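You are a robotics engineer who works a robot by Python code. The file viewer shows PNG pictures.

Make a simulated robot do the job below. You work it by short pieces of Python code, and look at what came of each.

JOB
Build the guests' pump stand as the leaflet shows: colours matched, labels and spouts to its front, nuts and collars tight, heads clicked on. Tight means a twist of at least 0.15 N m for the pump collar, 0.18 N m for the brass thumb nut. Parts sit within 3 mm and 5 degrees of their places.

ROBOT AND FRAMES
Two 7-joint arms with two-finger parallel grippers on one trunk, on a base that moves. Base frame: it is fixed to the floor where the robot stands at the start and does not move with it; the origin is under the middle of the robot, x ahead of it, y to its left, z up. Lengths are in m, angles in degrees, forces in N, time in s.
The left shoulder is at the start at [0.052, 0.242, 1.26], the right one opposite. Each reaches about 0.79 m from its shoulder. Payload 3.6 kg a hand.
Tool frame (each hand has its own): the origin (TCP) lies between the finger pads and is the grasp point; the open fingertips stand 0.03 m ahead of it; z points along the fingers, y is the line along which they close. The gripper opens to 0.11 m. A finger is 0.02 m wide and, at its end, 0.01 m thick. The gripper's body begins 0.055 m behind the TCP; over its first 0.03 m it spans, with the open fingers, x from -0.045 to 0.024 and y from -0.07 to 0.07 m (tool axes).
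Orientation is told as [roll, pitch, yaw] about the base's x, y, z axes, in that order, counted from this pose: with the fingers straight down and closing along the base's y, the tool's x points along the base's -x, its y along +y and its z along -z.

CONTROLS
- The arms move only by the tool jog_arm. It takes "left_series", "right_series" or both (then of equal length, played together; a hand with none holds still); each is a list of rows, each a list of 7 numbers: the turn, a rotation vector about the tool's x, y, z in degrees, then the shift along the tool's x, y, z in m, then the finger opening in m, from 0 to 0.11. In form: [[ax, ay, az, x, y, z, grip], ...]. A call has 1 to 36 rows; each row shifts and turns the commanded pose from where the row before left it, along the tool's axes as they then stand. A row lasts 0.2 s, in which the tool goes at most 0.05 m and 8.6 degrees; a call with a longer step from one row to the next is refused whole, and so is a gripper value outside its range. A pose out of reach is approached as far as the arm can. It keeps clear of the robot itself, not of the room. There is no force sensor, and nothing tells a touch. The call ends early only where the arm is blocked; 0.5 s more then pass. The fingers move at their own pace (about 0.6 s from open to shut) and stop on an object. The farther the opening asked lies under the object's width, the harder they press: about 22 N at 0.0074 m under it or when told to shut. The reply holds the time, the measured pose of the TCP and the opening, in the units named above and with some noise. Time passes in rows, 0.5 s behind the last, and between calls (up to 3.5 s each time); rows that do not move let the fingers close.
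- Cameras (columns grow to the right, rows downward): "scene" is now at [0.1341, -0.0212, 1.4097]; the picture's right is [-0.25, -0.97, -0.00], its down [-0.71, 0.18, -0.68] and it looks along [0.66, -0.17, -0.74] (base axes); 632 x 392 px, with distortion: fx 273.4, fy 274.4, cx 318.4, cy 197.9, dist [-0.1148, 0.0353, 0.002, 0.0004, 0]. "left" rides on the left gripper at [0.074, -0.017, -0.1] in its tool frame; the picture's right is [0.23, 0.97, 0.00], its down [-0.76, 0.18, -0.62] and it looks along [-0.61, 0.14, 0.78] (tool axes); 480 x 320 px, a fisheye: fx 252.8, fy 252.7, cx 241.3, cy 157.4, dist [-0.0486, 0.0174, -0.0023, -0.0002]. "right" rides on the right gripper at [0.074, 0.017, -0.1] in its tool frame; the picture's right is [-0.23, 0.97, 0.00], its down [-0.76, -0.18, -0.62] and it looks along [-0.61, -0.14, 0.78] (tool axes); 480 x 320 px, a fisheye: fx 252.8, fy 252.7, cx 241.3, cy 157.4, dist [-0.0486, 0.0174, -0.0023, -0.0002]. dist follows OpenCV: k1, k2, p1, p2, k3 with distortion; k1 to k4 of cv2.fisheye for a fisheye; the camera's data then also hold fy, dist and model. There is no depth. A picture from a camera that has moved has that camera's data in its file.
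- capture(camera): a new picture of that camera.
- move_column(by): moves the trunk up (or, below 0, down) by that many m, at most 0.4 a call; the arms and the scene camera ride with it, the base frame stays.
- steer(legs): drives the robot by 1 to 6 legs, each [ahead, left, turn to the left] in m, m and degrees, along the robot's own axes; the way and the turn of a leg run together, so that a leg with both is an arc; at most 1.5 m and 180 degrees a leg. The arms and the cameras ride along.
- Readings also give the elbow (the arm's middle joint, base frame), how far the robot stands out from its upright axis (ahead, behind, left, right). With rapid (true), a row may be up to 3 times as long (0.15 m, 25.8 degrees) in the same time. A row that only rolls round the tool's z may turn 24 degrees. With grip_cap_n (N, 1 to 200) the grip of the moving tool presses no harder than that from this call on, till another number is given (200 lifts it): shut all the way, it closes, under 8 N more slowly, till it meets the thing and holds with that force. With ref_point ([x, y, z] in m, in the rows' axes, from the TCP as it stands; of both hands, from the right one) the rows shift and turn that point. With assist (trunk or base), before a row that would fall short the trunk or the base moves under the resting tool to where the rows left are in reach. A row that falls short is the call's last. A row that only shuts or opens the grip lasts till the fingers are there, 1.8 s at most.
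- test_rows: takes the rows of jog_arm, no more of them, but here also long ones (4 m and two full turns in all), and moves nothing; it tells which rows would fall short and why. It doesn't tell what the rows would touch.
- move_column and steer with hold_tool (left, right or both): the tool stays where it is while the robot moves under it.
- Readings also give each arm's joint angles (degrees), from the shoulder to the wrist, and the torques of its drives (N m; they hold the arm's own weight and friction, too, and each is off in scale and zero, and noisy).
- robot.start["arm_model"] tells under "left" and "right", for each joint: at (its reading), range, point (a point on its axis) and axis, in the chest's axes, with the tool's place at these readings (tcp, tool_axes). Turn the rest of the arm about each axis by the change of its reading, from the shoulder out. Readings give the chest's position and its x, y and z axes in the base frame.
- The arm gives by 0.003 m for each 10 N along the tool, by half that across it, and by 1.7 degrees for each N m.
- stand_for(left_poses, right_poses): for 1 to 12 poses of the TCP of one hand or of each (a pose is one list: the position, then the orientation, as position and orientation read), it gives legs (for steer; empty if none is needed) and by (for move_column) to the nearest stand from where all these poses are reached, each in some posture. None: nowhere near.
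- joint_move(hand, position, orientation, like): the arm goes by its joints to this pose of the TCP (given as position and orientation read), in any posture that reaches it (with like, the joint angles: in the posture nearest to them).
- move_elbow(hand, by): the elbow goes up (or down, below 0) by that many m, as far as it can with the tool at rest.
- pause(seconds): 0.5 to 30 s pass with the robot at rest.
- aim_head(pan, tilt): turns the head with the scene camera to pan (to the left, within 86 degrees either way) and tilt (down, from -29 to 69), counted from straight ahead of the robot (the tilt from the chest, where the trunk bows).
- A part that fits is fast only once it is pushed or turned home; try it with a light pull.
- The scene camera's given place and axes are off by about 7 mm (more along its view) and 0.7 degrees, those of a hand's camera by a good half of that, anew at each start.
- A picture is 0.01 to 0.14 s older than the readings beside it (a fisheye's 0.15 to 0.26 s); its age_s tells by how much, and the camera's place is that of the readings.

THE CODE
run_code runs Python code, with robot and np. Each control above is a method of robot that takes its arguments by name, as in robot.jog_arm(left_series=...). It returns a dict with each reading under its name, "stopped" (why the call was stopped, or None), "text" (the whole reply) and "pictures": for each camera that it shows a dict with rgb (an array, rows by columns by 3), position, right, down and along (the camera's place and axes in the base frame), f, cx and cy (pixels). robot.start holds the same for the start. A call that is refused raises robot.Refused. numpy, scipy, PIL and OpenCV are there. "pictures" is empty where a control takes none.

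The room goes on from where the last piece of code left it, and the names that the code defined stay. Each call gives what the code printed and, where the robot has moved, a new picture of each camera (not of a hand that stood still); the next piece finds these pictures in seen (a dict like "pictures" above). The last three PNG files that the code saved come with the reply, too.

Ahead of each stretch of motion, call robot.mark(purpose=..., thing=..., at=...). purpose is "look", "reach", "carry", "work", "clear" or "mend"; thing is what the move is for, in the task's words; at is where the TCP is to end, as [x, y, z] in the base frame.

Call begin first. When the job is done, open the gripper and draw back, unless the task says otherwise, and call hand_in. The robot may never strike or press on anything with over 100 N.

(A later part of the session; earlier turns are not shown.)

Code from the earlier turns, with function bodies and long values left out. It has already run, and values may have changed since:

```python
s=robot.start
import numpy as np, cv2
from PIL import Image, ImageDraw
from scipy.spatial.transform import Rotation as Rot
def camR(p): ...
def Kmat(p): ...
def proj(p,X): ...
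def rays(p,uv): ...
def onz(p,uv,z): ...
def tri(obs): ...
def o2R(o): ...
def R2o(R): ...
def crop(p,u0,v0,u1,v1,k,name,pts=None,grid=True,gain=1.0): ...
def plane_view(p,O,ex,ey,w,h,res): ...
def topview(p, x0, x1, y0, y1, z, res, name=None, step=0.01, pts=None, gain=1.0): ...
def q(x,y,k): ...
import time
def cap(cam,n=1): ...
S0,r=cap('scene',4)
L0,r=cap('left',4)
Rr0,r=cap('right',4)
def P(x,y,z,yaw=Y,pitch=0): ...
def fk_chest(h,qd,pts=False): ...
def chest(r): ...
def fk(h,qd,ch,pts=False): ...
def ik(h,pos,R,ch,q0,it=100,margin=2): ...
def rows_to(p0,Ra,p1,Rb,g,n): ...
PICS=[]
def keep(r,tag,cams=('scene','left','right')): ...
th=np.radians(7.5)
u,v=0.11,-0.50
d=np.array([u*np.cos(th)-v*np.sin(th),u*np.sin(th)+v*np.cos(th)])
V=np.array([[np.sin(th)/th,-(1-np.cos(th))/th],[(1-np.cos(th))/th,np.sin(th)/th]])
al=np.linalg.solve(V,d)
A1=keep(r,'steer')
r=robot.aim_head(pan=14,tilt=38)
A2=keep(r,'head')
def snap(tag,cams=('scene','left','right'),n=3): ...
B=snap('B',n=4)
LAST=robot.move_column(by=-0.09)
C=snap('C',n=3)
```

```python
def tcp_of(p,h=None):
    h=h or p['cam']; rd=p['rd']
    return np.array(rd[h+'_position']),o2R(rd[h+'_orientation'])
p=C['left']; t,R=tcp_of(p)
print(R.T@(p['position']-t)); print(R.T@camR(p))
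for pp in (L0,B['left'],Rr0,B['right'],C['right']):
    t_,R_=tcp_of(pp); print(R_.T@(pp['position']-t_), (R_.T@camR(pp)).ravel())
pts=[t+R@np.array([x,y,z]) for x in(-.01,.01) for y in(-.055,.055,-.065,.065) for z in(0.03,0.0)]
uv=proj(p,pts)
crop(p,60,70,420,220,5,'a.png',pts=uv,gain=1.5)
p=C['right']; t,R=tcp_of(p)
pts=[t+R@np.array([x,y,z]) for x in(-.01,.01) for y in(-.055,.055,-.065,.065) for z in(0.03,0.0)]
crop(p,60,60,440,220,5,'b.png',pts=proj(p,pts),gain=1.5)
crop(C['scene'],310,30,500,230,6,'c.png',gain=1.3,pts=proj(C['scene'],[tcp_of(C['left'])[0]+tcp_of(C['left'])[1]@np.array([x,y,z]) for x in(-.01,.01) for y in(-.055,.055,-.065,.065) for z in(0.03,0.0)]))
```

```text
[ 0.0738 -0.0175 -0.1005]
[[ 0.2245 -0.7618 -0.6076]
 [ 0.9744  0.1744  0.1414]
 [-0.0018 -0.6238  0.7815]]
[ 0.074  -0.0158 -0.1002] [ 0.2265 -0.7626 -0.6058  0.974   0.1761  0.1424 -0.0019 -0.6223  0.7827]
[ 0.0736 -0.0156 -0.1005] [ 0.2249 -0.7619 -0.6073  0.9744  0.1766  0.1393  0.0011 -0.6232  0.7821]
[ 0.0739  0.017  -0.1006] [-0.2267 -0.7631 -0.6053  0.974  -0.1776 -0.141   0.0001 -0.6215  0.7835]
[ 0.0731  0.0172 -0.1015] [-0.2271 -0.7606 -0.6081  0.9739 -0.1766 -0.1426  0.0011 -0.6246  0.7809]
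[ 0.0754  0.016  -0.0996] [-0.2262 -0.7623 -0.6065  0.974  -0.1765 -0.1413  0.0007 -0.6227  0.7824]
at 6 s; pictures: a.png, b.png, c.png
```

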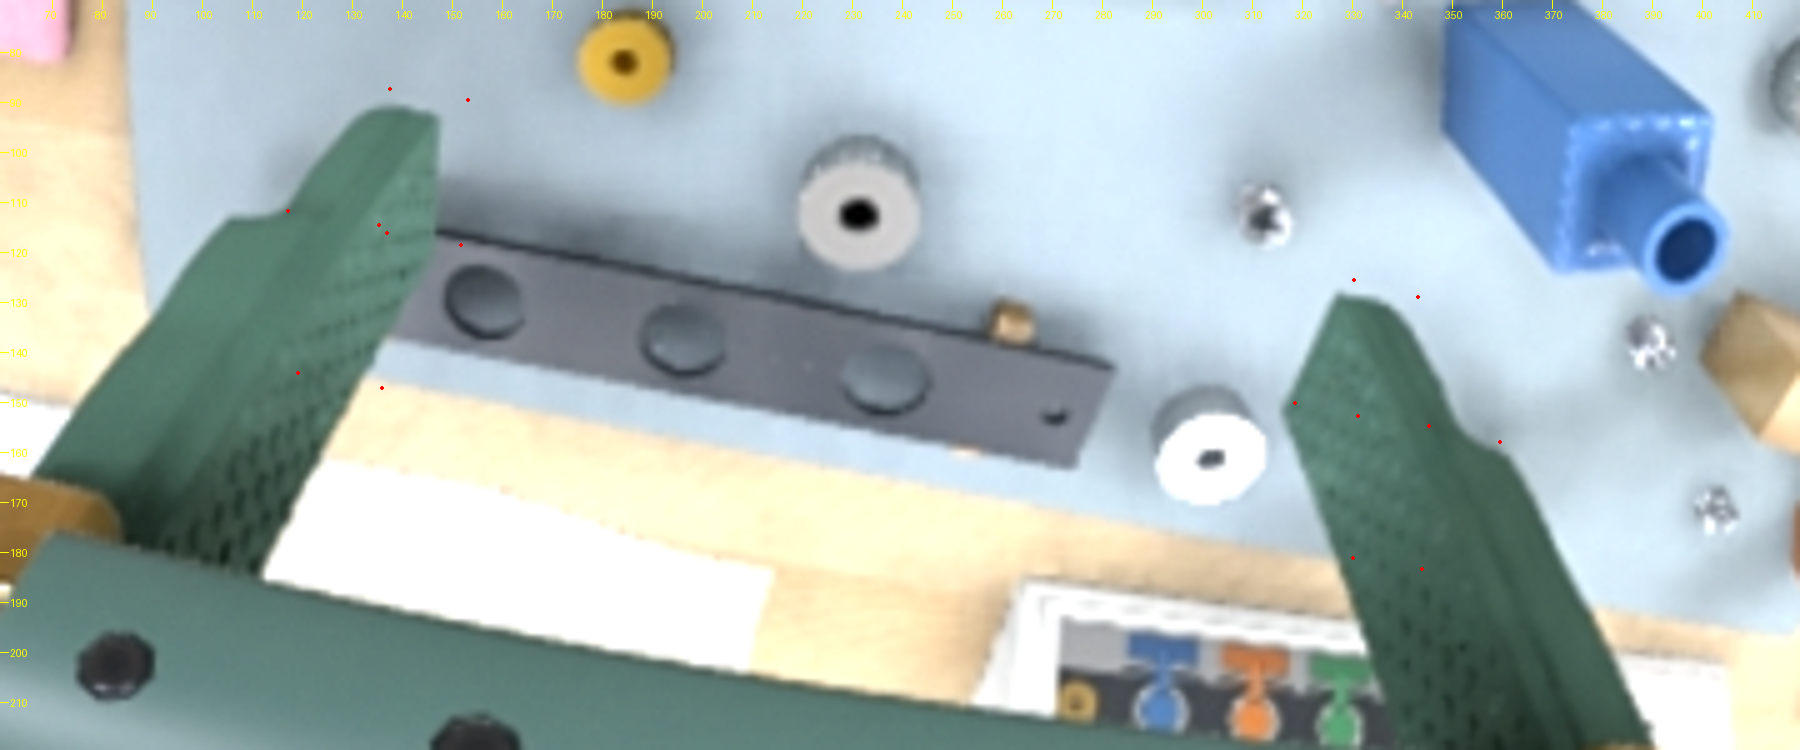

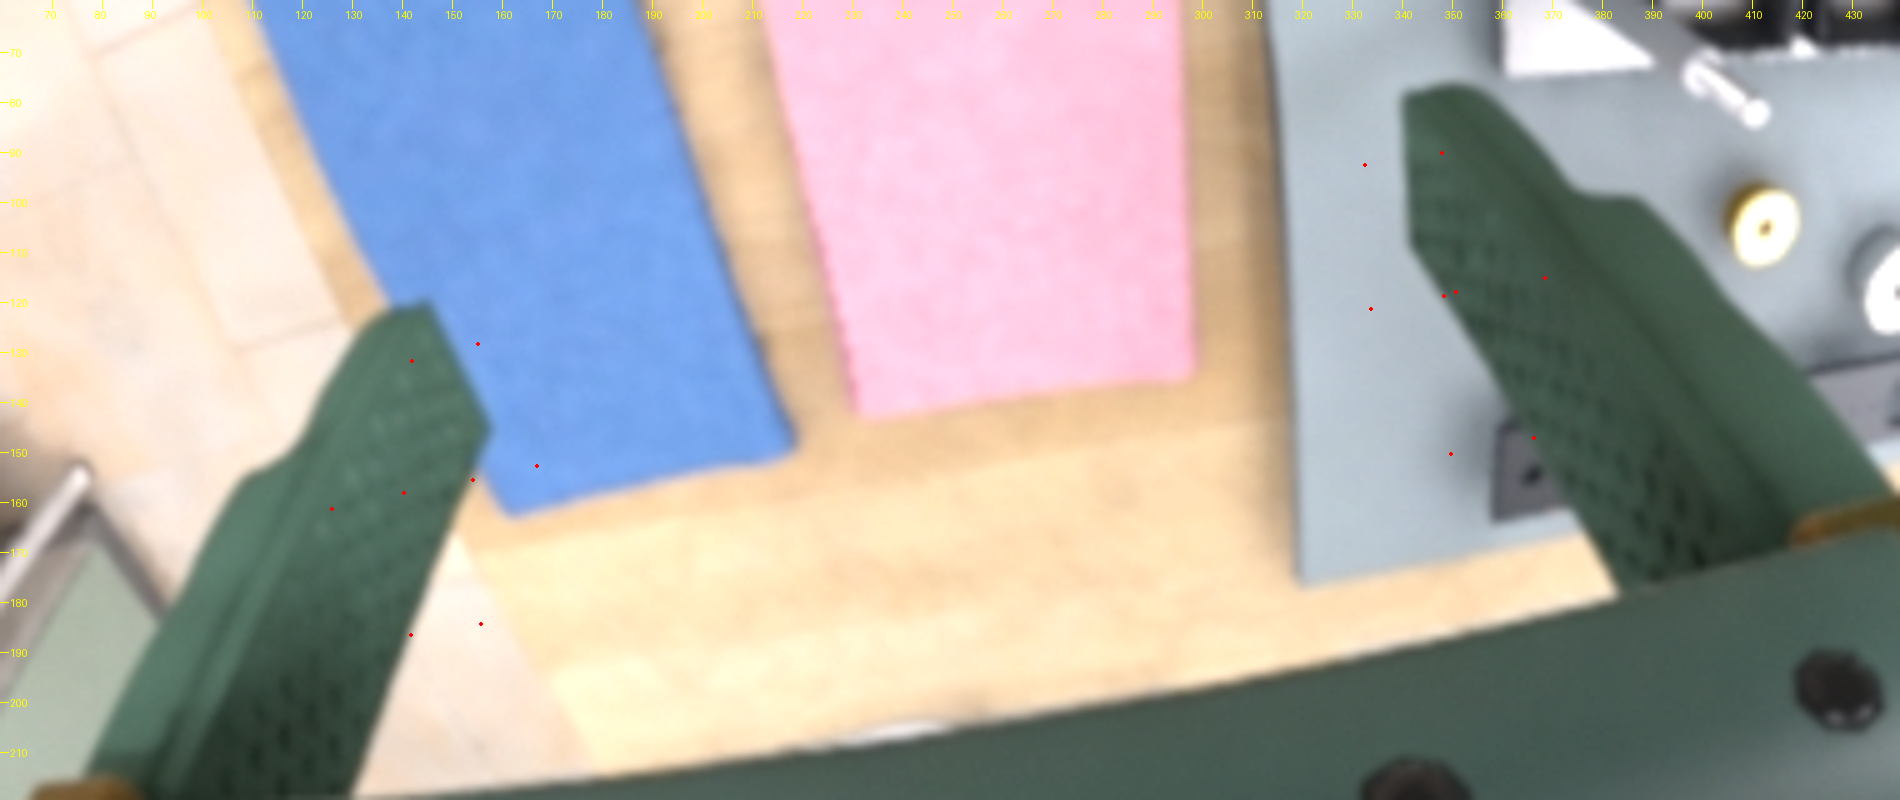

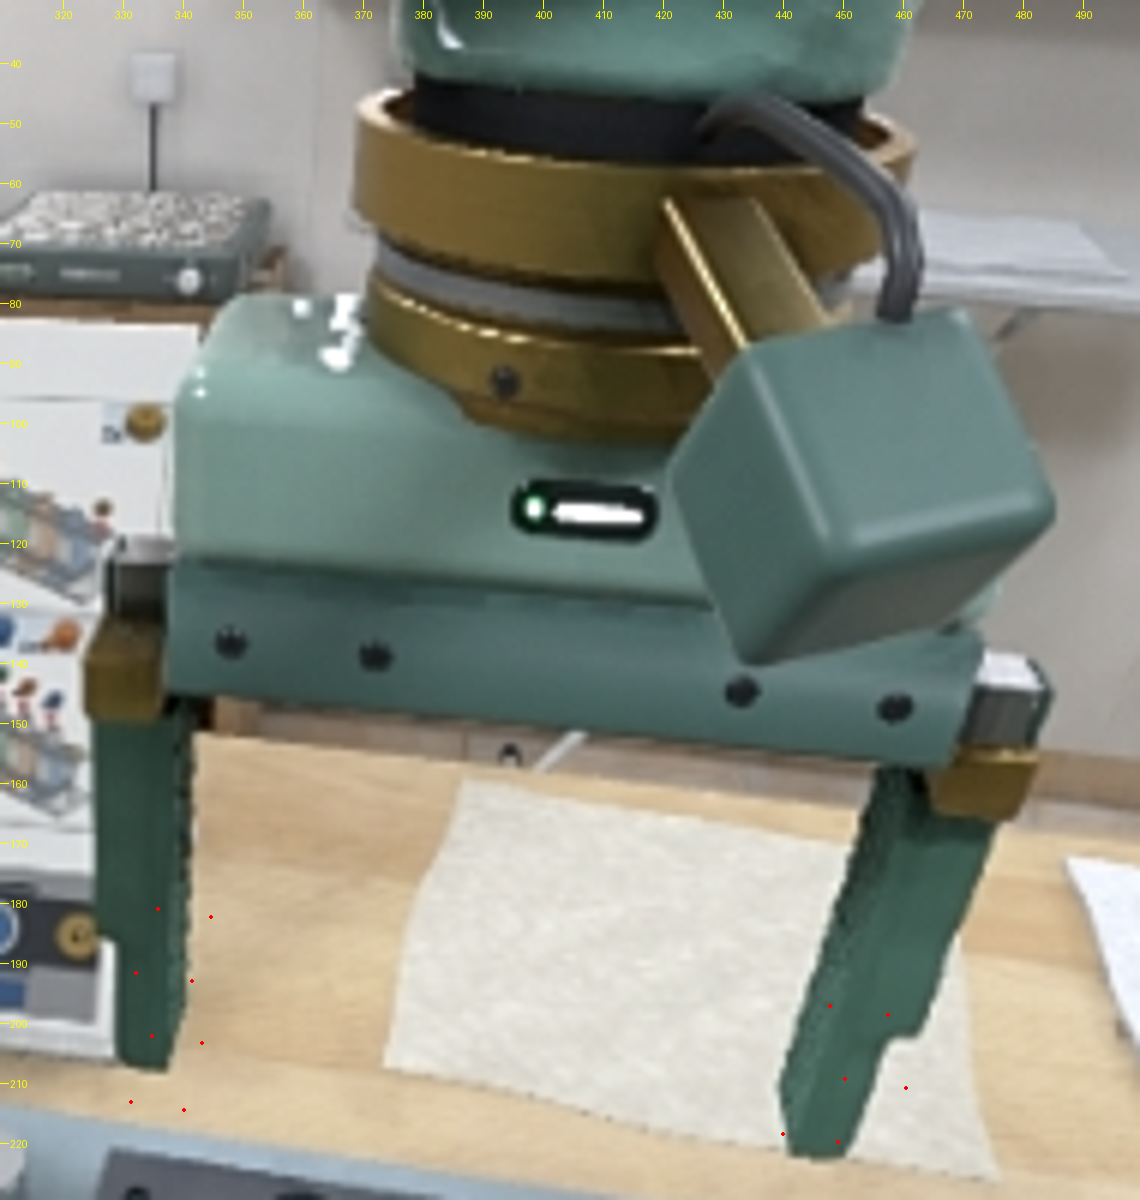

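```python
crop(B['right'],290,0,480,190,7,'a.png')
crop(C['right'],290,0,480,190,7,'b.png')
I1=crop(C['left'],50,180,190,240,8,None,gain=1.5);I2=crop(C['left'],300,210,440,270,8,None,gain=1.5)
I3=crop(C['right'],40,215,180,275,8,None,gain=1.5);I4=crop(C['right'],310,180,450,240,8,None,gain=1.5)
def tile(Is,name,nc=2):
    w=max(i.size[0] for i in Is);h=max(i.size[1] for i in Is); nr=(len(Is)+nc-1)//nc
    T=Image.new('RGB',(w*nc,h*nr))
    for k,i in enumerate(Is): T.paste(i,((k%nc)*w,(k//nc)*h))
    T.save(name)
def darkblob(p,uv,r=6,frac=0.5):
    g=p['rgb'].astype(float).mean(2); u,v=int(round(uv[0])),int(round(uv[1]))
    w=g[v-r:v+r+1,u-r:u+r+1]; lo=w.min(); hi=np.median(np.r_[w[0],w[-1],w[:,0],w[:,-1]])
    m=np.clip((hi-(hi-lo)*0.25-w)/((hi-lo)*0.5),0,1); yy,xx=np.mgrid[-r:r+1,-r:r+1]
    return np.array([u+(m*xx).sum()/m.sum(),v+(m*yy).sum()/m.sum()])
SCL=[darkblob(C['left'],uv,r) for uv,r in(((83,203),11),((155,220),12),((338,242),10),((388,242),9))]
SCR=[darkblob(C['right'],uv,r) for uv,r in(((69,246),9),((120,247),10),((343,221),14),((427,198),11))]
SCS=[darkblob(C['scene'],uv,4) for uv in((458.5,147.5),(433,144.7),(372,139),(348,137))]
print(SCL,SCR,SCS)
```

```text
[array([ 82.9329, 202.3988]), array([154.8636, 219.8305]), array([338.2318, 241.2575]), array([387.545 , 241.7291])] [array([ 69.1943, 244.6607]), array([120.0063, 246.0458]), array([342.0815, 221.0562]), array([426.6127, 197.002 ])] [array([458.735 , 147.7116]), array([433.1985, 145.0795]), array([372.053, 139.205]), array([348.0318, 137.1734])]
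at 6 s; pictures: a.png, b.png
```

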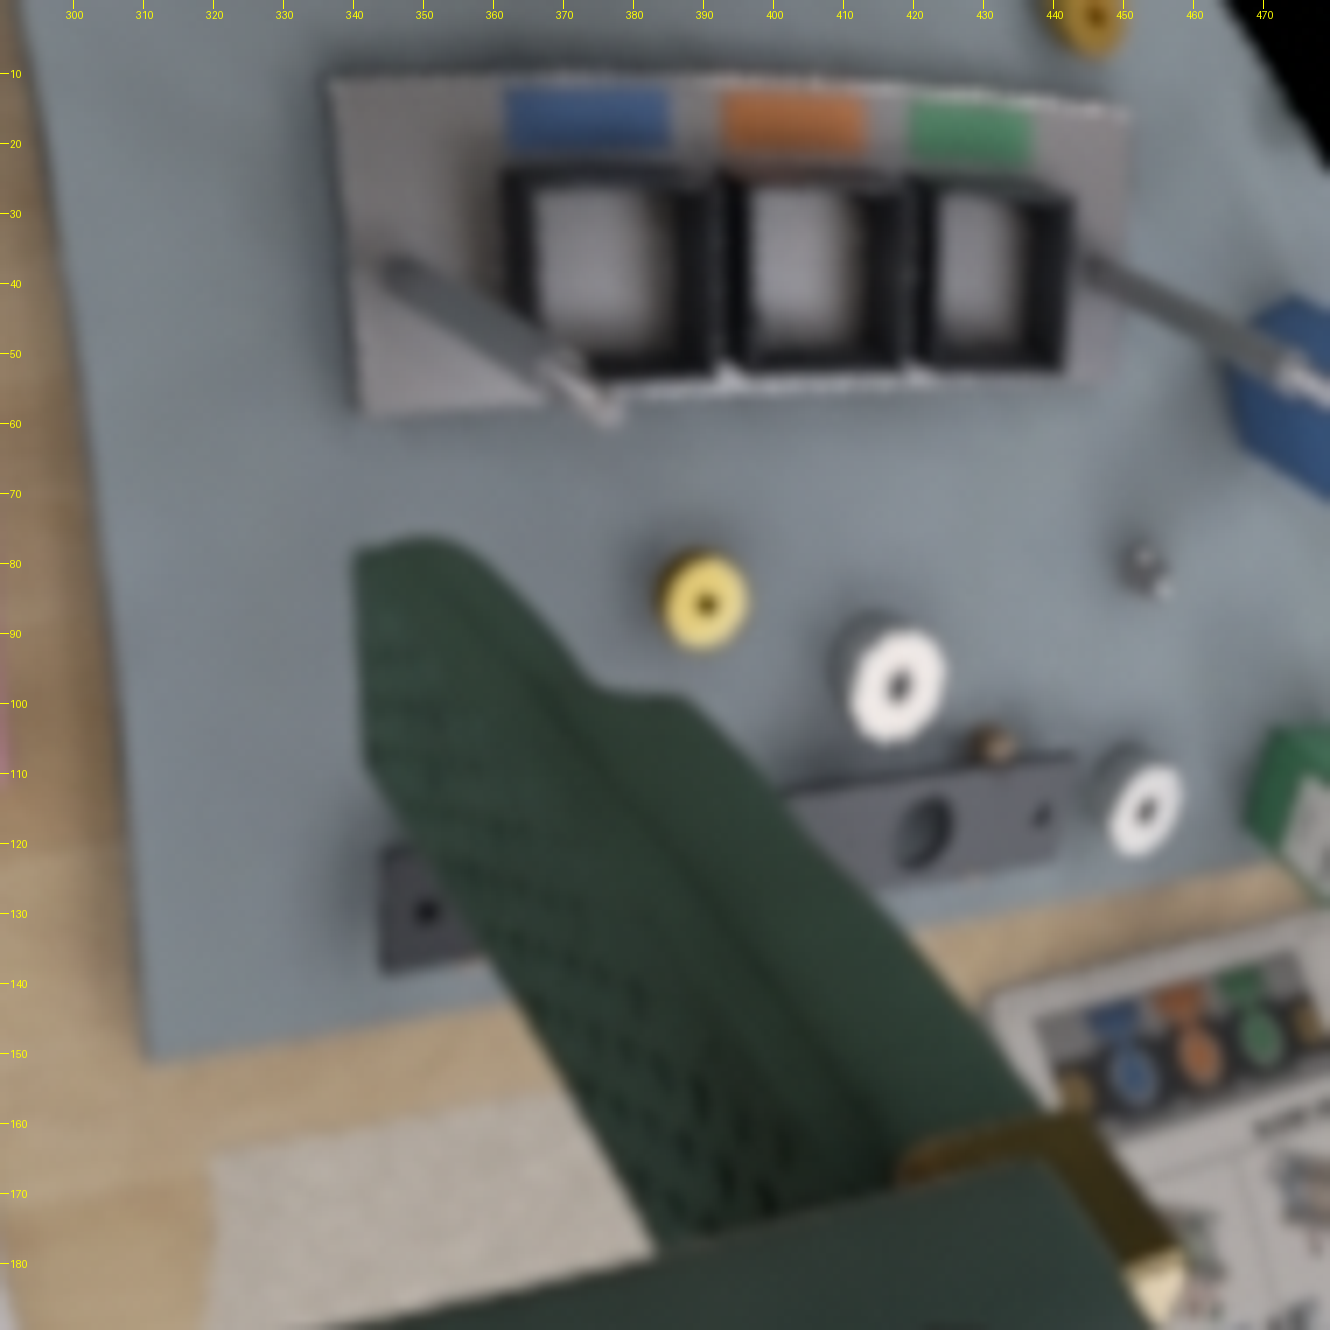

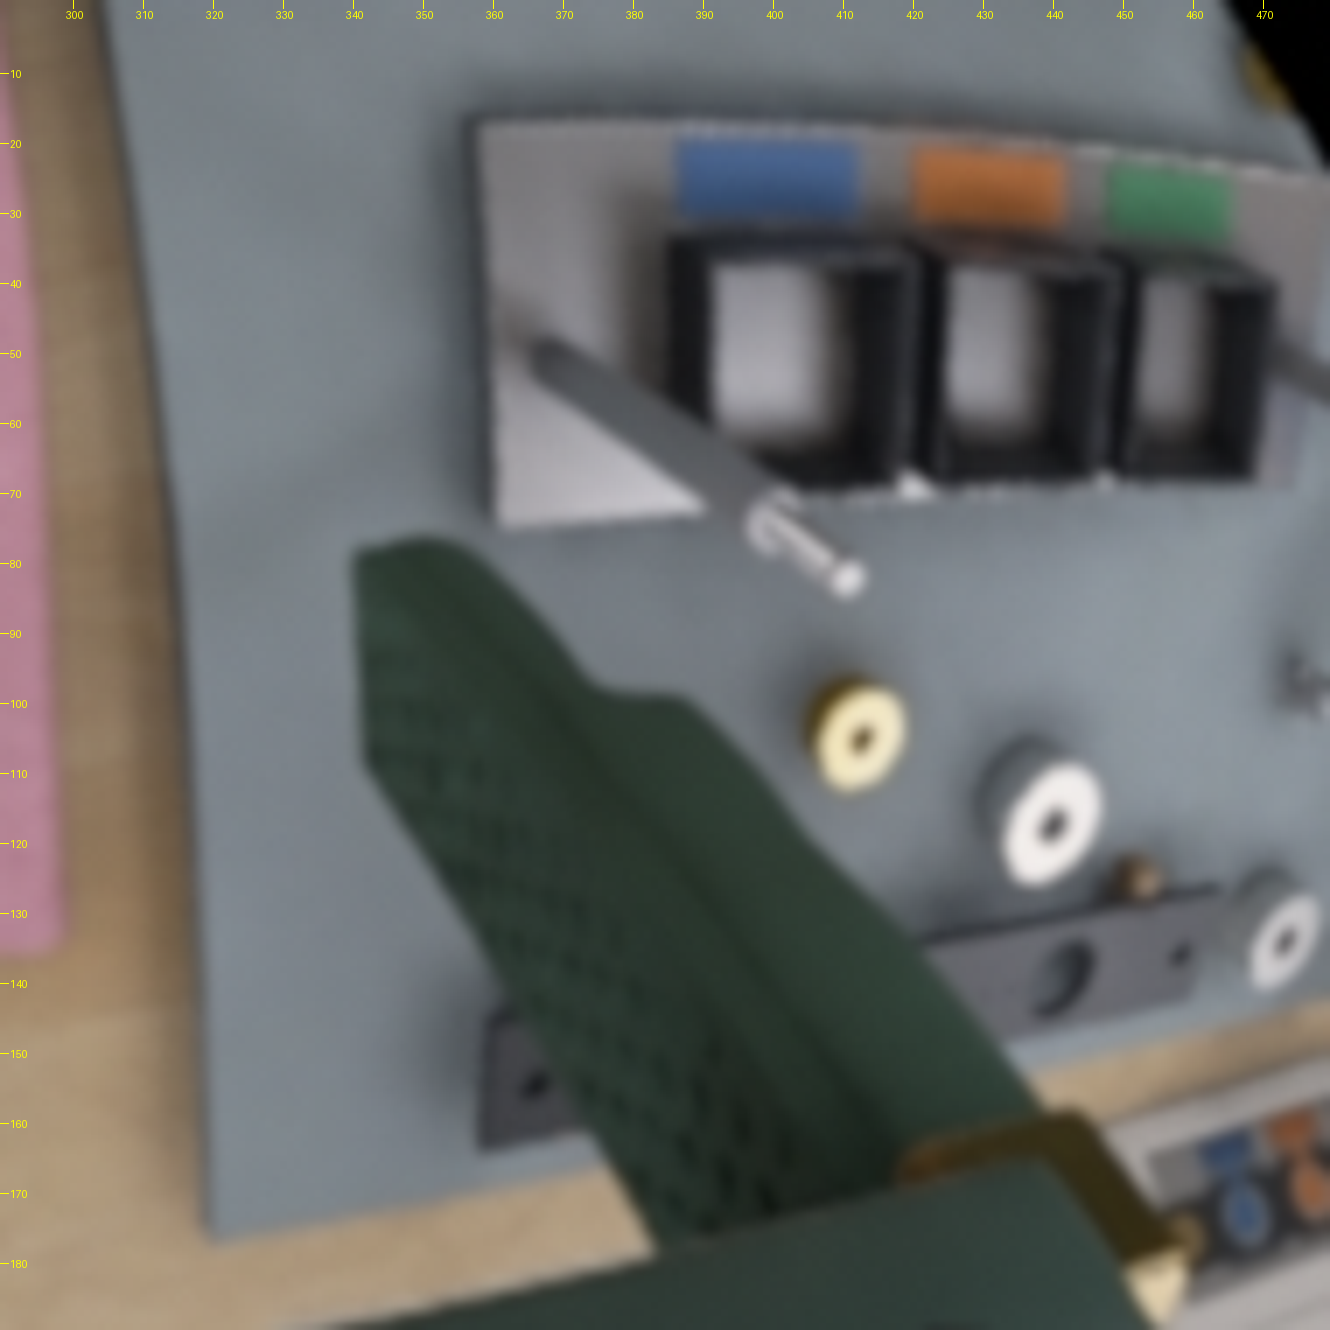

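```python
lib3=r'''
def orth(M):
    U,_,Vt=np.linalg.svd(M); return U@Vt
def rv2R(v): return cv2.Rodrigues(np.asarray(v,float))[0]
def R2rv(R): return Rot.from_matrix(R).as_rotvec()
class BA:
    def __init__(s): s.v={}; s.p0={}; s.sg={}; s.terms=[]
    def add(s,k,val,sig,reset=False):
        if k in s.v and not reset: return
        s.v[k]=np.atleast_1d(np.array(val,float)).copy(); s.p0[k]=s.v[k].copy(); s.sg[k]=np.ones(len(s.v[k]))*sig
    def term(s,name,keys,f):
        s.terms=[t for t in s.terms if t[0]!=name]+[(name,keys,f)]
    def drop(s,pred): s.terms=[t for t in s.terms if not pred(t[0])]
    def solve(s,it=6,free=None,hub=2.0):
        keys=[k for k in s.v if free is None or k in free]; ix={};n=0
        for k in keys: ix[k]=np.arange(n,n+len(s.v[k])); n+=len(s.v[k])
        for _ in range(it):
            H=np.zeros((n,n)); g=np.zeros(n)
            for k in keys:
                w=1/s.sg[k]**2; H[ix[k],ix[k]]+=w; g[ix[k]]+=w*(s.v[k]-s.p0[k])
            for name,ks,f in s.terms:
                ks=[k for k in dict.fromkeys(ks) if k in ix]
                if not ks: continue
                r=f(s.v); J=[]
                for k in ks:
                    for i in range(len(s.v[k])):
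                        o=s.v[k][i]; s.v[k][i]=o+1e-6; J.append((f(s.v)-r)/1e-6); s.v[k][i]=o
                J=np.array(J).T; w=1/(1+(r/hub)**2/2) if _>0 else np.minimum(1,hub*3/np.maximum(np.abs(r),1e-9))
                I=np.concatenate([ix[k] for k in ks])
                H[np.ix_(I,I)]+=(J*w[:,None]).T@J; g[I]+=J.T@(w*r)
            d=-np.linalg.solve(H,g)
            for k in keys: s.v[k]+=d[ix[k]]
            if np.abs(d).max()<1e-5: break
        Cv=np.linalg.inv(H); s.sd={k:np.sqrt(np.diag(Cv)[ix[k]]) for k in keys}
    def bad(s,th=2.5):
        for name,ks,f in s.terms:
            r=f(s.v)
            if np.sqrt(np.mean(r**2))>th: print('  bad',name,np.round(r[:6],1))
def pid(p): return p['tag']+':'+p['cam']
def body0(p):
    # pose of the body that carries the camera, as read
    if 'b0' in p: return p['b0']
    Rc=orth(camR(p))
    if p['cam']=='scene': p['b0']=(np.array(p['position']),Rc); return p['b0']
    tn,Rn=NOM[p['cam']]; R1=Rc@Rn.T; t1=p['position']-R1@tn
    t2,R2=tcp_of(p); p['b0']=((t1+t2)/2,orth(R1+R2)); return p['b0']
def body(p,v):
    t,R=body0(p); e=v.get('n/'+pid(p),np.zeros(6)); t=t+e[3:]; R=rv2R(e[:3])@R
    if p['tag']=='start':
        o=v['odo']; Rz=rv2R([0,0,o[2]]); t=Rz@t+[o[0],o[1],0]; R=Rz@R
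    return t,R
def mount(c,v):
    tn,Rn=NOM[c]; m=v['m/'+c]; return tn+Rn@m[3:],Rn@rv2R(m[:3])
def withpose(p,t,R):
    o={k:p[k] for k in('f','fy','cx','cy','dist','model','rgb','cam','tag')}
    o.update(position=t,right=R[:,0],down=R[:,1],along=R[:,2]); return o
def cal(p,v=None):
    v=v or ba.v; t,R=body(p,v); tm,Rm=mount(p['cam'],v); return withpose(p,t+R@tm,R@Rm)
def intool(p,v=None):
    v=v or ba.v; return withpose(p,*mount(p['cam'],v))
def pkeys(p):
    ba.add('n/'+pid(p),np.zeros(6),np.r_[[np.radians(0.1)]*3,[0.0006]*3])
    return ['n/'+pid(p),'m/'+p['cam']]+(['odo'] if p['tag']=='start' else [])
def obs(p,name,uv,sig=0.5):
    uv=np.array(uv,float)
    ba.term(pid(p)+'/'+name,pkeys(p)+[name],lambda v:(proj(cal(p,v),v[name][:3])[0]-uv)/sig)
'''
open('lib3.py','w').write(lib3); exec(lib3)
NOM={'scene':(np.zeros(3),np.eye(3))}
for c,tn in(('left',[0.074,-0.0167,-0.1003]),('right',[0.074,0.0167,-0.1003])):
    Ms=[tcp_of(p)[1].T@camR(p) for p in PICS if p['cam']==c]
    NOM[c]=(np.array(tn),orth(np.mean(Ms,0)))
ba=BA()
ba.add('odo',np.zeros(3),np.array([0.004,0.004,0.004]))
ba.add('m/scene',np.zeros(6),np.r_[[np.radians(0.7)]*3,0.007,0.007,0.012])
for c in('left','right'): ba.add('m/'+c,np.zeros(6),np.r_[[np.radians(0.6)]*3,0.005,0.005,0.008])
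def Q(u0,v0,k,d): return {n:np.array([u0+x/k-.5,v0+y/k-.5]) for n,(x,y) in d.items()}
CL=[(S0,Q(0,0,3,dict(nut1=(1259,640),nut2=(1273,454),col1=(927,661),col2=(1186,447),col3=(1023,446),blue=(1066,479),orange=(627,470),green=(904,377),hG=(1108,669),hO=(986,710),hB=(1048,689),postL=(1222,462),matFL=(668,937),matFR=(1594,581),matBR=(1321,357),baseFL=(1215,624),baseFR=(1474,534),baseBL=(1154,551),plL=(1082,434),plR=(1295,382),p1=(645,514),p2=(728,490),p3=(808,470)))),
(L0,Q(0,0,4,dict(nut1=(268,160),nut2=(146,468),col1=(713,294),col2=(238,523),blue=(381,470),orange=(1046,775),hG=(469,175),hO=(667,172),hB=(565,170),postL=(176,405),matFL=(1241,80),baseFL=(314,207),baseBL=(329,371),p1=(1055,676),p2=(912,664),p3=(767,650),plR=(98,581)))),
(Rr0,Q(0,0,4,dict(nut1=(1029,369),nut2=(880,727),col1=(1526,384),col2=(1024,740),col3=(1271,748),blue=(1375,637),hG=(1295,335),hO=(1478,290),postL=(1119,652),matFL=(1795,100),matFR=(432,488),baseFL=(1090,410),plL=(1177,772)))),
(B['scene'],Q(120,180,5,dict(nut1=(927,954),nut2=(1407,567),col1=(410,595),col2=(1229,463),col3=(953,303),blue=(692,418),green=(714,103),orange=(258,80),hO=(378,736),hB=(491,771),hG=(608,808),plL=(1073,331),plR=(1625,425),plFL=(1033,367),plFR=(1663,470),plBL=(1056,296),plBR=(1651,393),postL=(961,555),postR=(1787,713),baseFL=(893,857),baseFR=(1729,1047),baseBL=(985,633),baseBR=(1697,777),matBR=(1789,385),p1=(161,158),p2=(266,179),p3=(378,199)))),
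(B['left'],Q(100,0,5,dict(nut2=(472,328),col2=(665,457),col3=(969,678),col1=(1514,364),blue=(1349,457),orange=(1658,911),hG=(1345,118),hB=(1446,171),hO=(1533,221),plL=(832,637),plFL=(884,591),plBL=(851,686),postL=(1075,235),postR=(124,50),baseBL=(992,266),baseBR=(213,118),baseFL=(1068,36),p1=(1751,813),p2=(1685,789),p3=(1610,760)))),
(C['scene'],Q(100,130,4,dict(nut1=(783,968),nut2=(1242,603),col1=(312,627),col2=(1073,510),col3=(821,372),blue=(564,452),green=(604,185),orange=(196,173),hO=(269,758),hB=(372,791),hG=(481,826),plL=(931,397),plR=(1436,476),plFL=(896,426),plFR=(1474,517),plBL=(913,366),plBR=(1463,449),postL=(815,573),postR=(1637,722),baseFL=(755,878),baseBL=(843,662),baseBR=(1523,797),matBR=(1583,448),p1=(96,231),p2=(190,246),p3=(289,263)))),
(C['left'],Q(60,0,4,dict(nut2=(499,329),col2=(687,452),col3=(968,646),col1=(1468,361),blue=(1348,477),orange=(1555,835),hG=(1338,131),hB=(1423,183),hO=(1494,232),plL=(843,612),plFL=(891,573),plBL=(861,654),postL=(1114,268),postR=(127,77),baseBL=(1000,271),baseBR=(246,125),baseFL=(1081,47),p1=(1641,756),p2=(1595,746),p3=(1537,731)))),
(B['right'],Q(290,0,7,dict(nut2=(707,604),nut1=(1096,15),col2=(899,686),col3=(1147,810),plL=(1042,816),plR=(428,912),plBR=(381,974),postR=(606,411),baseFR=(331,81),baseBR=(361,416),baseFL=(1130,108),matBR=(146,1063)))),
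(C['right'],Q(290,0,7,dict(nut2=(862,739),col2=(1052,825),col3=(1286,941),plL=(1181,955),plR=(536,1084),plBR=(478,1152),postR=(847,579),baseFR=(478,122),baseBR=(499,529),matBR=(210,1243))))]
names=sorted({n for p,d in CL for n in d})
for n in names:
    X,_=tri([(p,d[n]) for p,d in CL if n in d]); ba.add(n,X,1.0)
    for p,d in CL:
        if n in d: obs(p,n,d[n],0.5)
# points on the gripper
ba.add('scr',[0.024,0.052,0.028,-0.063],0.02)
def scr(v): x,a,b,z=v['scr']; return np.array([[x,-a,z],[x,-b,z],[x,b,z],[x,a,z]])
ba.term('scrL',['scr','m/left'],lambda v:(proj(intool(C['left'],v),scr(v))-SCL).ravel()/0.7)
ba.term('scrR',['scr','m/right'],lambda v:(proj(intool(C['right'],v),scr(v))-SCR).ravel()/0.7)
def scrS(v):
    t,R=body(C['left'],v); return (proj(cal(C['scene'],v),scr(v)@R.T+t)-SCS).ravel()/0.3
ba.term('scrS',['scr']+pkeys(C['left'])+pkeys(C['scene']),scrS)
ba.add('tip',[0.01,0.055,0.03],np.array([0.0005,0.0005,0.0007]))
def tips(v): x,y,z=v['tip']; return np.array([[x,-y,z],[-x,-y,z],[x,y,z],[-x,y,z]])
TL=np.array([[147.3,92.6],[146.5,121],[327.1,128.1],[315.9,151.3]]); TR=np.array([[145.5,119.5],[157.8,145.3],[339.8,77.8],[341.5,108.5]])
ba.term('tipL',['tip','m/left'],lambda v:(proj(intool(C['left'],v),tips(v))-TL).ravel()/np.array([.5,.5,.7,2,.5,.5,.5,.5]))
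ba.term('tipR',['tip','m/right'],lambda v:(proj(intool(C['right'],v),tips(v))-TR).ravel()/0.7)
t=time.time(); ba.solve(10); print(time.time()-t); ba.bad(2)
def show(keys):
    for k in keys:
        if k[:2] in('m/','n/'): print(k,np.degrees(ba.v[k][:3]),ba.v[k][3:]*1000,'+-',np.degrees(ba.sd[k][:3]).round(2),(ba.sd[k][3:]*1000).round(1))
        else: print(k,ba.v[k],(ba.sd[k]*1000).round(1))
show(ba.v)
```

```text
5.010244131088257
  bad B:scene/baseBL [-8.1 -0.8]
  bad C:scene/baseBL [-8.2  0.4]
  bad C:left/postR [-2.9  0.6]
odo [-0.0002  0.0004  0.0003] [1.3 1.6 1.7]
m/scene [-0.1636 -0.1441  1.4891] [ 3.2706  5.8723 -0.9282] +- [0.18 0.13 0.1 ] [0.9 1.3 1.3]
m/left [0.1821 0.0971 0.3164] [ 1.4154 -0.705   0.3877] +- [0.18 0.11 0.08] [0.3 0.7 1.2]
m/right [-0.7813 -0.3002  0.383 ] [ 0.7041  1.3161 13.7166] +- [0.17 0.11 0.08] [0.2 0.6 1.2]
baseBL [ 0.5791 -0.3165  0.904 ] [1.3 1.1 2.2]
n/start:scene [-0.0363  0.002  -0.0016] [-0.1872  0.0263  0.0123] +- [0.08 0.08 0.08] [0.6 0.6 0.6]
n/start:left [-0.018   0.0272 -0.0293] [-0.1369 -0.175   0.1   ] +- [0.08 0.09 0.08] [0.5 0.5 0.5]
n/B:scene [ 0.0086  0.003  -0.0131] [-0.0318  0.0889 -0.0881] +- [0.07 0.07 0.07] [0.5 0.5 0.5]
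n/B:left [-0.0413  0.0724  0.0307] [-0.4608 -0.2471  0.1853] +- [0.08 0.08 0.07] [0.5 0.5 0.5]
n/C:scene [0.0443 0.0286 0.0039] [ 0.1812 -0.0345  0.0736] +- [0.07 0.08 0.07] [0.5 0.5 0.5]
n/C:left [-0.0132 -0.0829 -0.028 ] [ 0.1547  0.226  -0.3707] +- [0.07 0.08 0.07] [0.5 0.5 0.5]
baseBR [ 0.6105 -0.6034  0.9042] [1.3 0.7 2. ]
n/B:right [-0.0237  0.0355  0.0321] [-0.2714  0.2073 -0.0436] +- [0.08 0.08 0.08] [0.5 0.5 0.6]
n/C:right [ 0.0056 -0.075  -0.0491] [ 0.433  -0.2506 -0.0005] +- [0.08 0.09 0.08] [0.5 0.5 0.5]
baseFL [ 0.4854 -0.3256  0.9031] [1.2 0.9 2.1]
n/start:right [ 0.0475  0.0002 -0.009 ] [0.3191 0.1588 0.1318] +- [0.09 0.09 0.08] [0.5 0.6 0.5]
baseFR [ 0.5164 -0.6133  0.9038] [1.2 0.8 2.1]
blue [ 0.5648 -0.2181  1.0167] [1.1 1.2 1.7]
col1 [ 0.5068 -0.0936  0.914 ] [1.3 1.5 2. ]
col2 [ 0.6904 -0.4008  0.9136] [1.5 0.9 2.2]
col3 [ 0.7403 -0.2484  0.9126] [1.8 1.4 2.4]
green [ 0.733  -0.1332  1.0172] [2.2 1.7 2.2]
hB [ 0.455  -0.1721  0.9157] [1.2 1.3 2. ]
hG [ 0.4601 -0.2217  0.9155] [1.2 1.2 2. ]
hO [ 0.4497 -0.1229  0.9162] [1.3 1.4 2. ]
matBR [ 0.836  -0.6554  0.8935] [2.3 1.  2.6]
matFL [0.355  0.1167 0.8911] [1.7 2.3 3.2]
matFR [ 0.4408 -0.6937  0.8934] [3.2 5.9 6.4]
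nut1 [ 0.4571 -0.3501  0.9092] [1.2 0.9 2.2]
nut2 [ 0.6647 -0.4843  0.9093] [1.4 0.8 2.1]
orange [0.6718 0.1014 1.0171] [1.7 2.2 1.9]
p1 [0.5978 0.0836 1.032 ] [1.5 2.  1.8]
p2 [0.605  0.024  1.0319] [1.4 1.8 1.7]
p3 [ 0.6113 -0.0356  1.0317] [1.3 1.7 1.7]
plBL [ 0.7608 -0.2947  0.9137] [3.4 1.9 4.3]
plBR [ 0.7923 -0.5834  0.9131] [2.1 1.  2.5]
plFL [ 0.7165 -0.2997  0.9109] [2.8 1.7 4. ]
plFR [ 0.7495 -0.5883  0.9109] [14.7  5.3 15.8]
plL [ 0.742  -0.3112  0.9132] [1.8 1.2 2.4]
plR [ 0.7682 -0.5704  0.9139] [1.8 0.9 2.3]
postL [ 0.5421 -0.3342  1.0227] [1.  0.8 1.8]
postR [ 0.5696 -0.5928  1.0234] [0.9 0.6 1.6]
scr [ 0.0224  0.0463  0.0255 -0.063 ] [0.6 0.3 0.2 1.1]
tip [0.0096 0.0555 0.0299] [0.2 0.4 0.7]
at 6 s; pictures: none, as the robot has not moved
```

```python
ba.drop(lambda n:n in('B:scene/baseBL','C:scene/baseBL')); ba.solve(5); show(['m/left','baseBL','baseBR','baseFL','baseFR','postL','postR'])
crop(C['scene'],280,260,520,392,8,'a.png',gain=1.8)
crop(C['left'],110,0,350,80,8,'b.png',gain=1.8)
tile([crop(C['scene'],215,225,285,310,10,None,gain=1.3),crop(C['scene'],220,160,290,245,10,None,gain=1.3),crop(C['left'],340,55,415,140,10,None,gain=1.3),crop(L0,230,135,300,210,10,None,gain=1.3)],'c.png')
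```

```text
m/left [0.1895 0.0998 0.3192] [ 1.4123 -0.6899  0.4162] +- [0.18 0.11 0.08] [0.3 0.7 1.2]
baseBL [ 0.5788 -0.3159  0.9042] [1.3 1.1 2.3]
baseBR [ 0.6105 -0.6034  0.9041] [1.3 0.7 2. ]
baseFL [ 0.4854 -0.3256  0.9031] [1.2 0.9 2.1]
baseFR [ 0.5164 -0.6134  0.9038] [1.2 0.8 2.1]
postL [ 0.5421 -0.3342  1.0227] [1.  0.8 1.8]
postR [ 0.5696 -0.5928  1.0234] [0.9 0.6 1.6]
at 6 s; pictures: a.png, b.png, c.png
```

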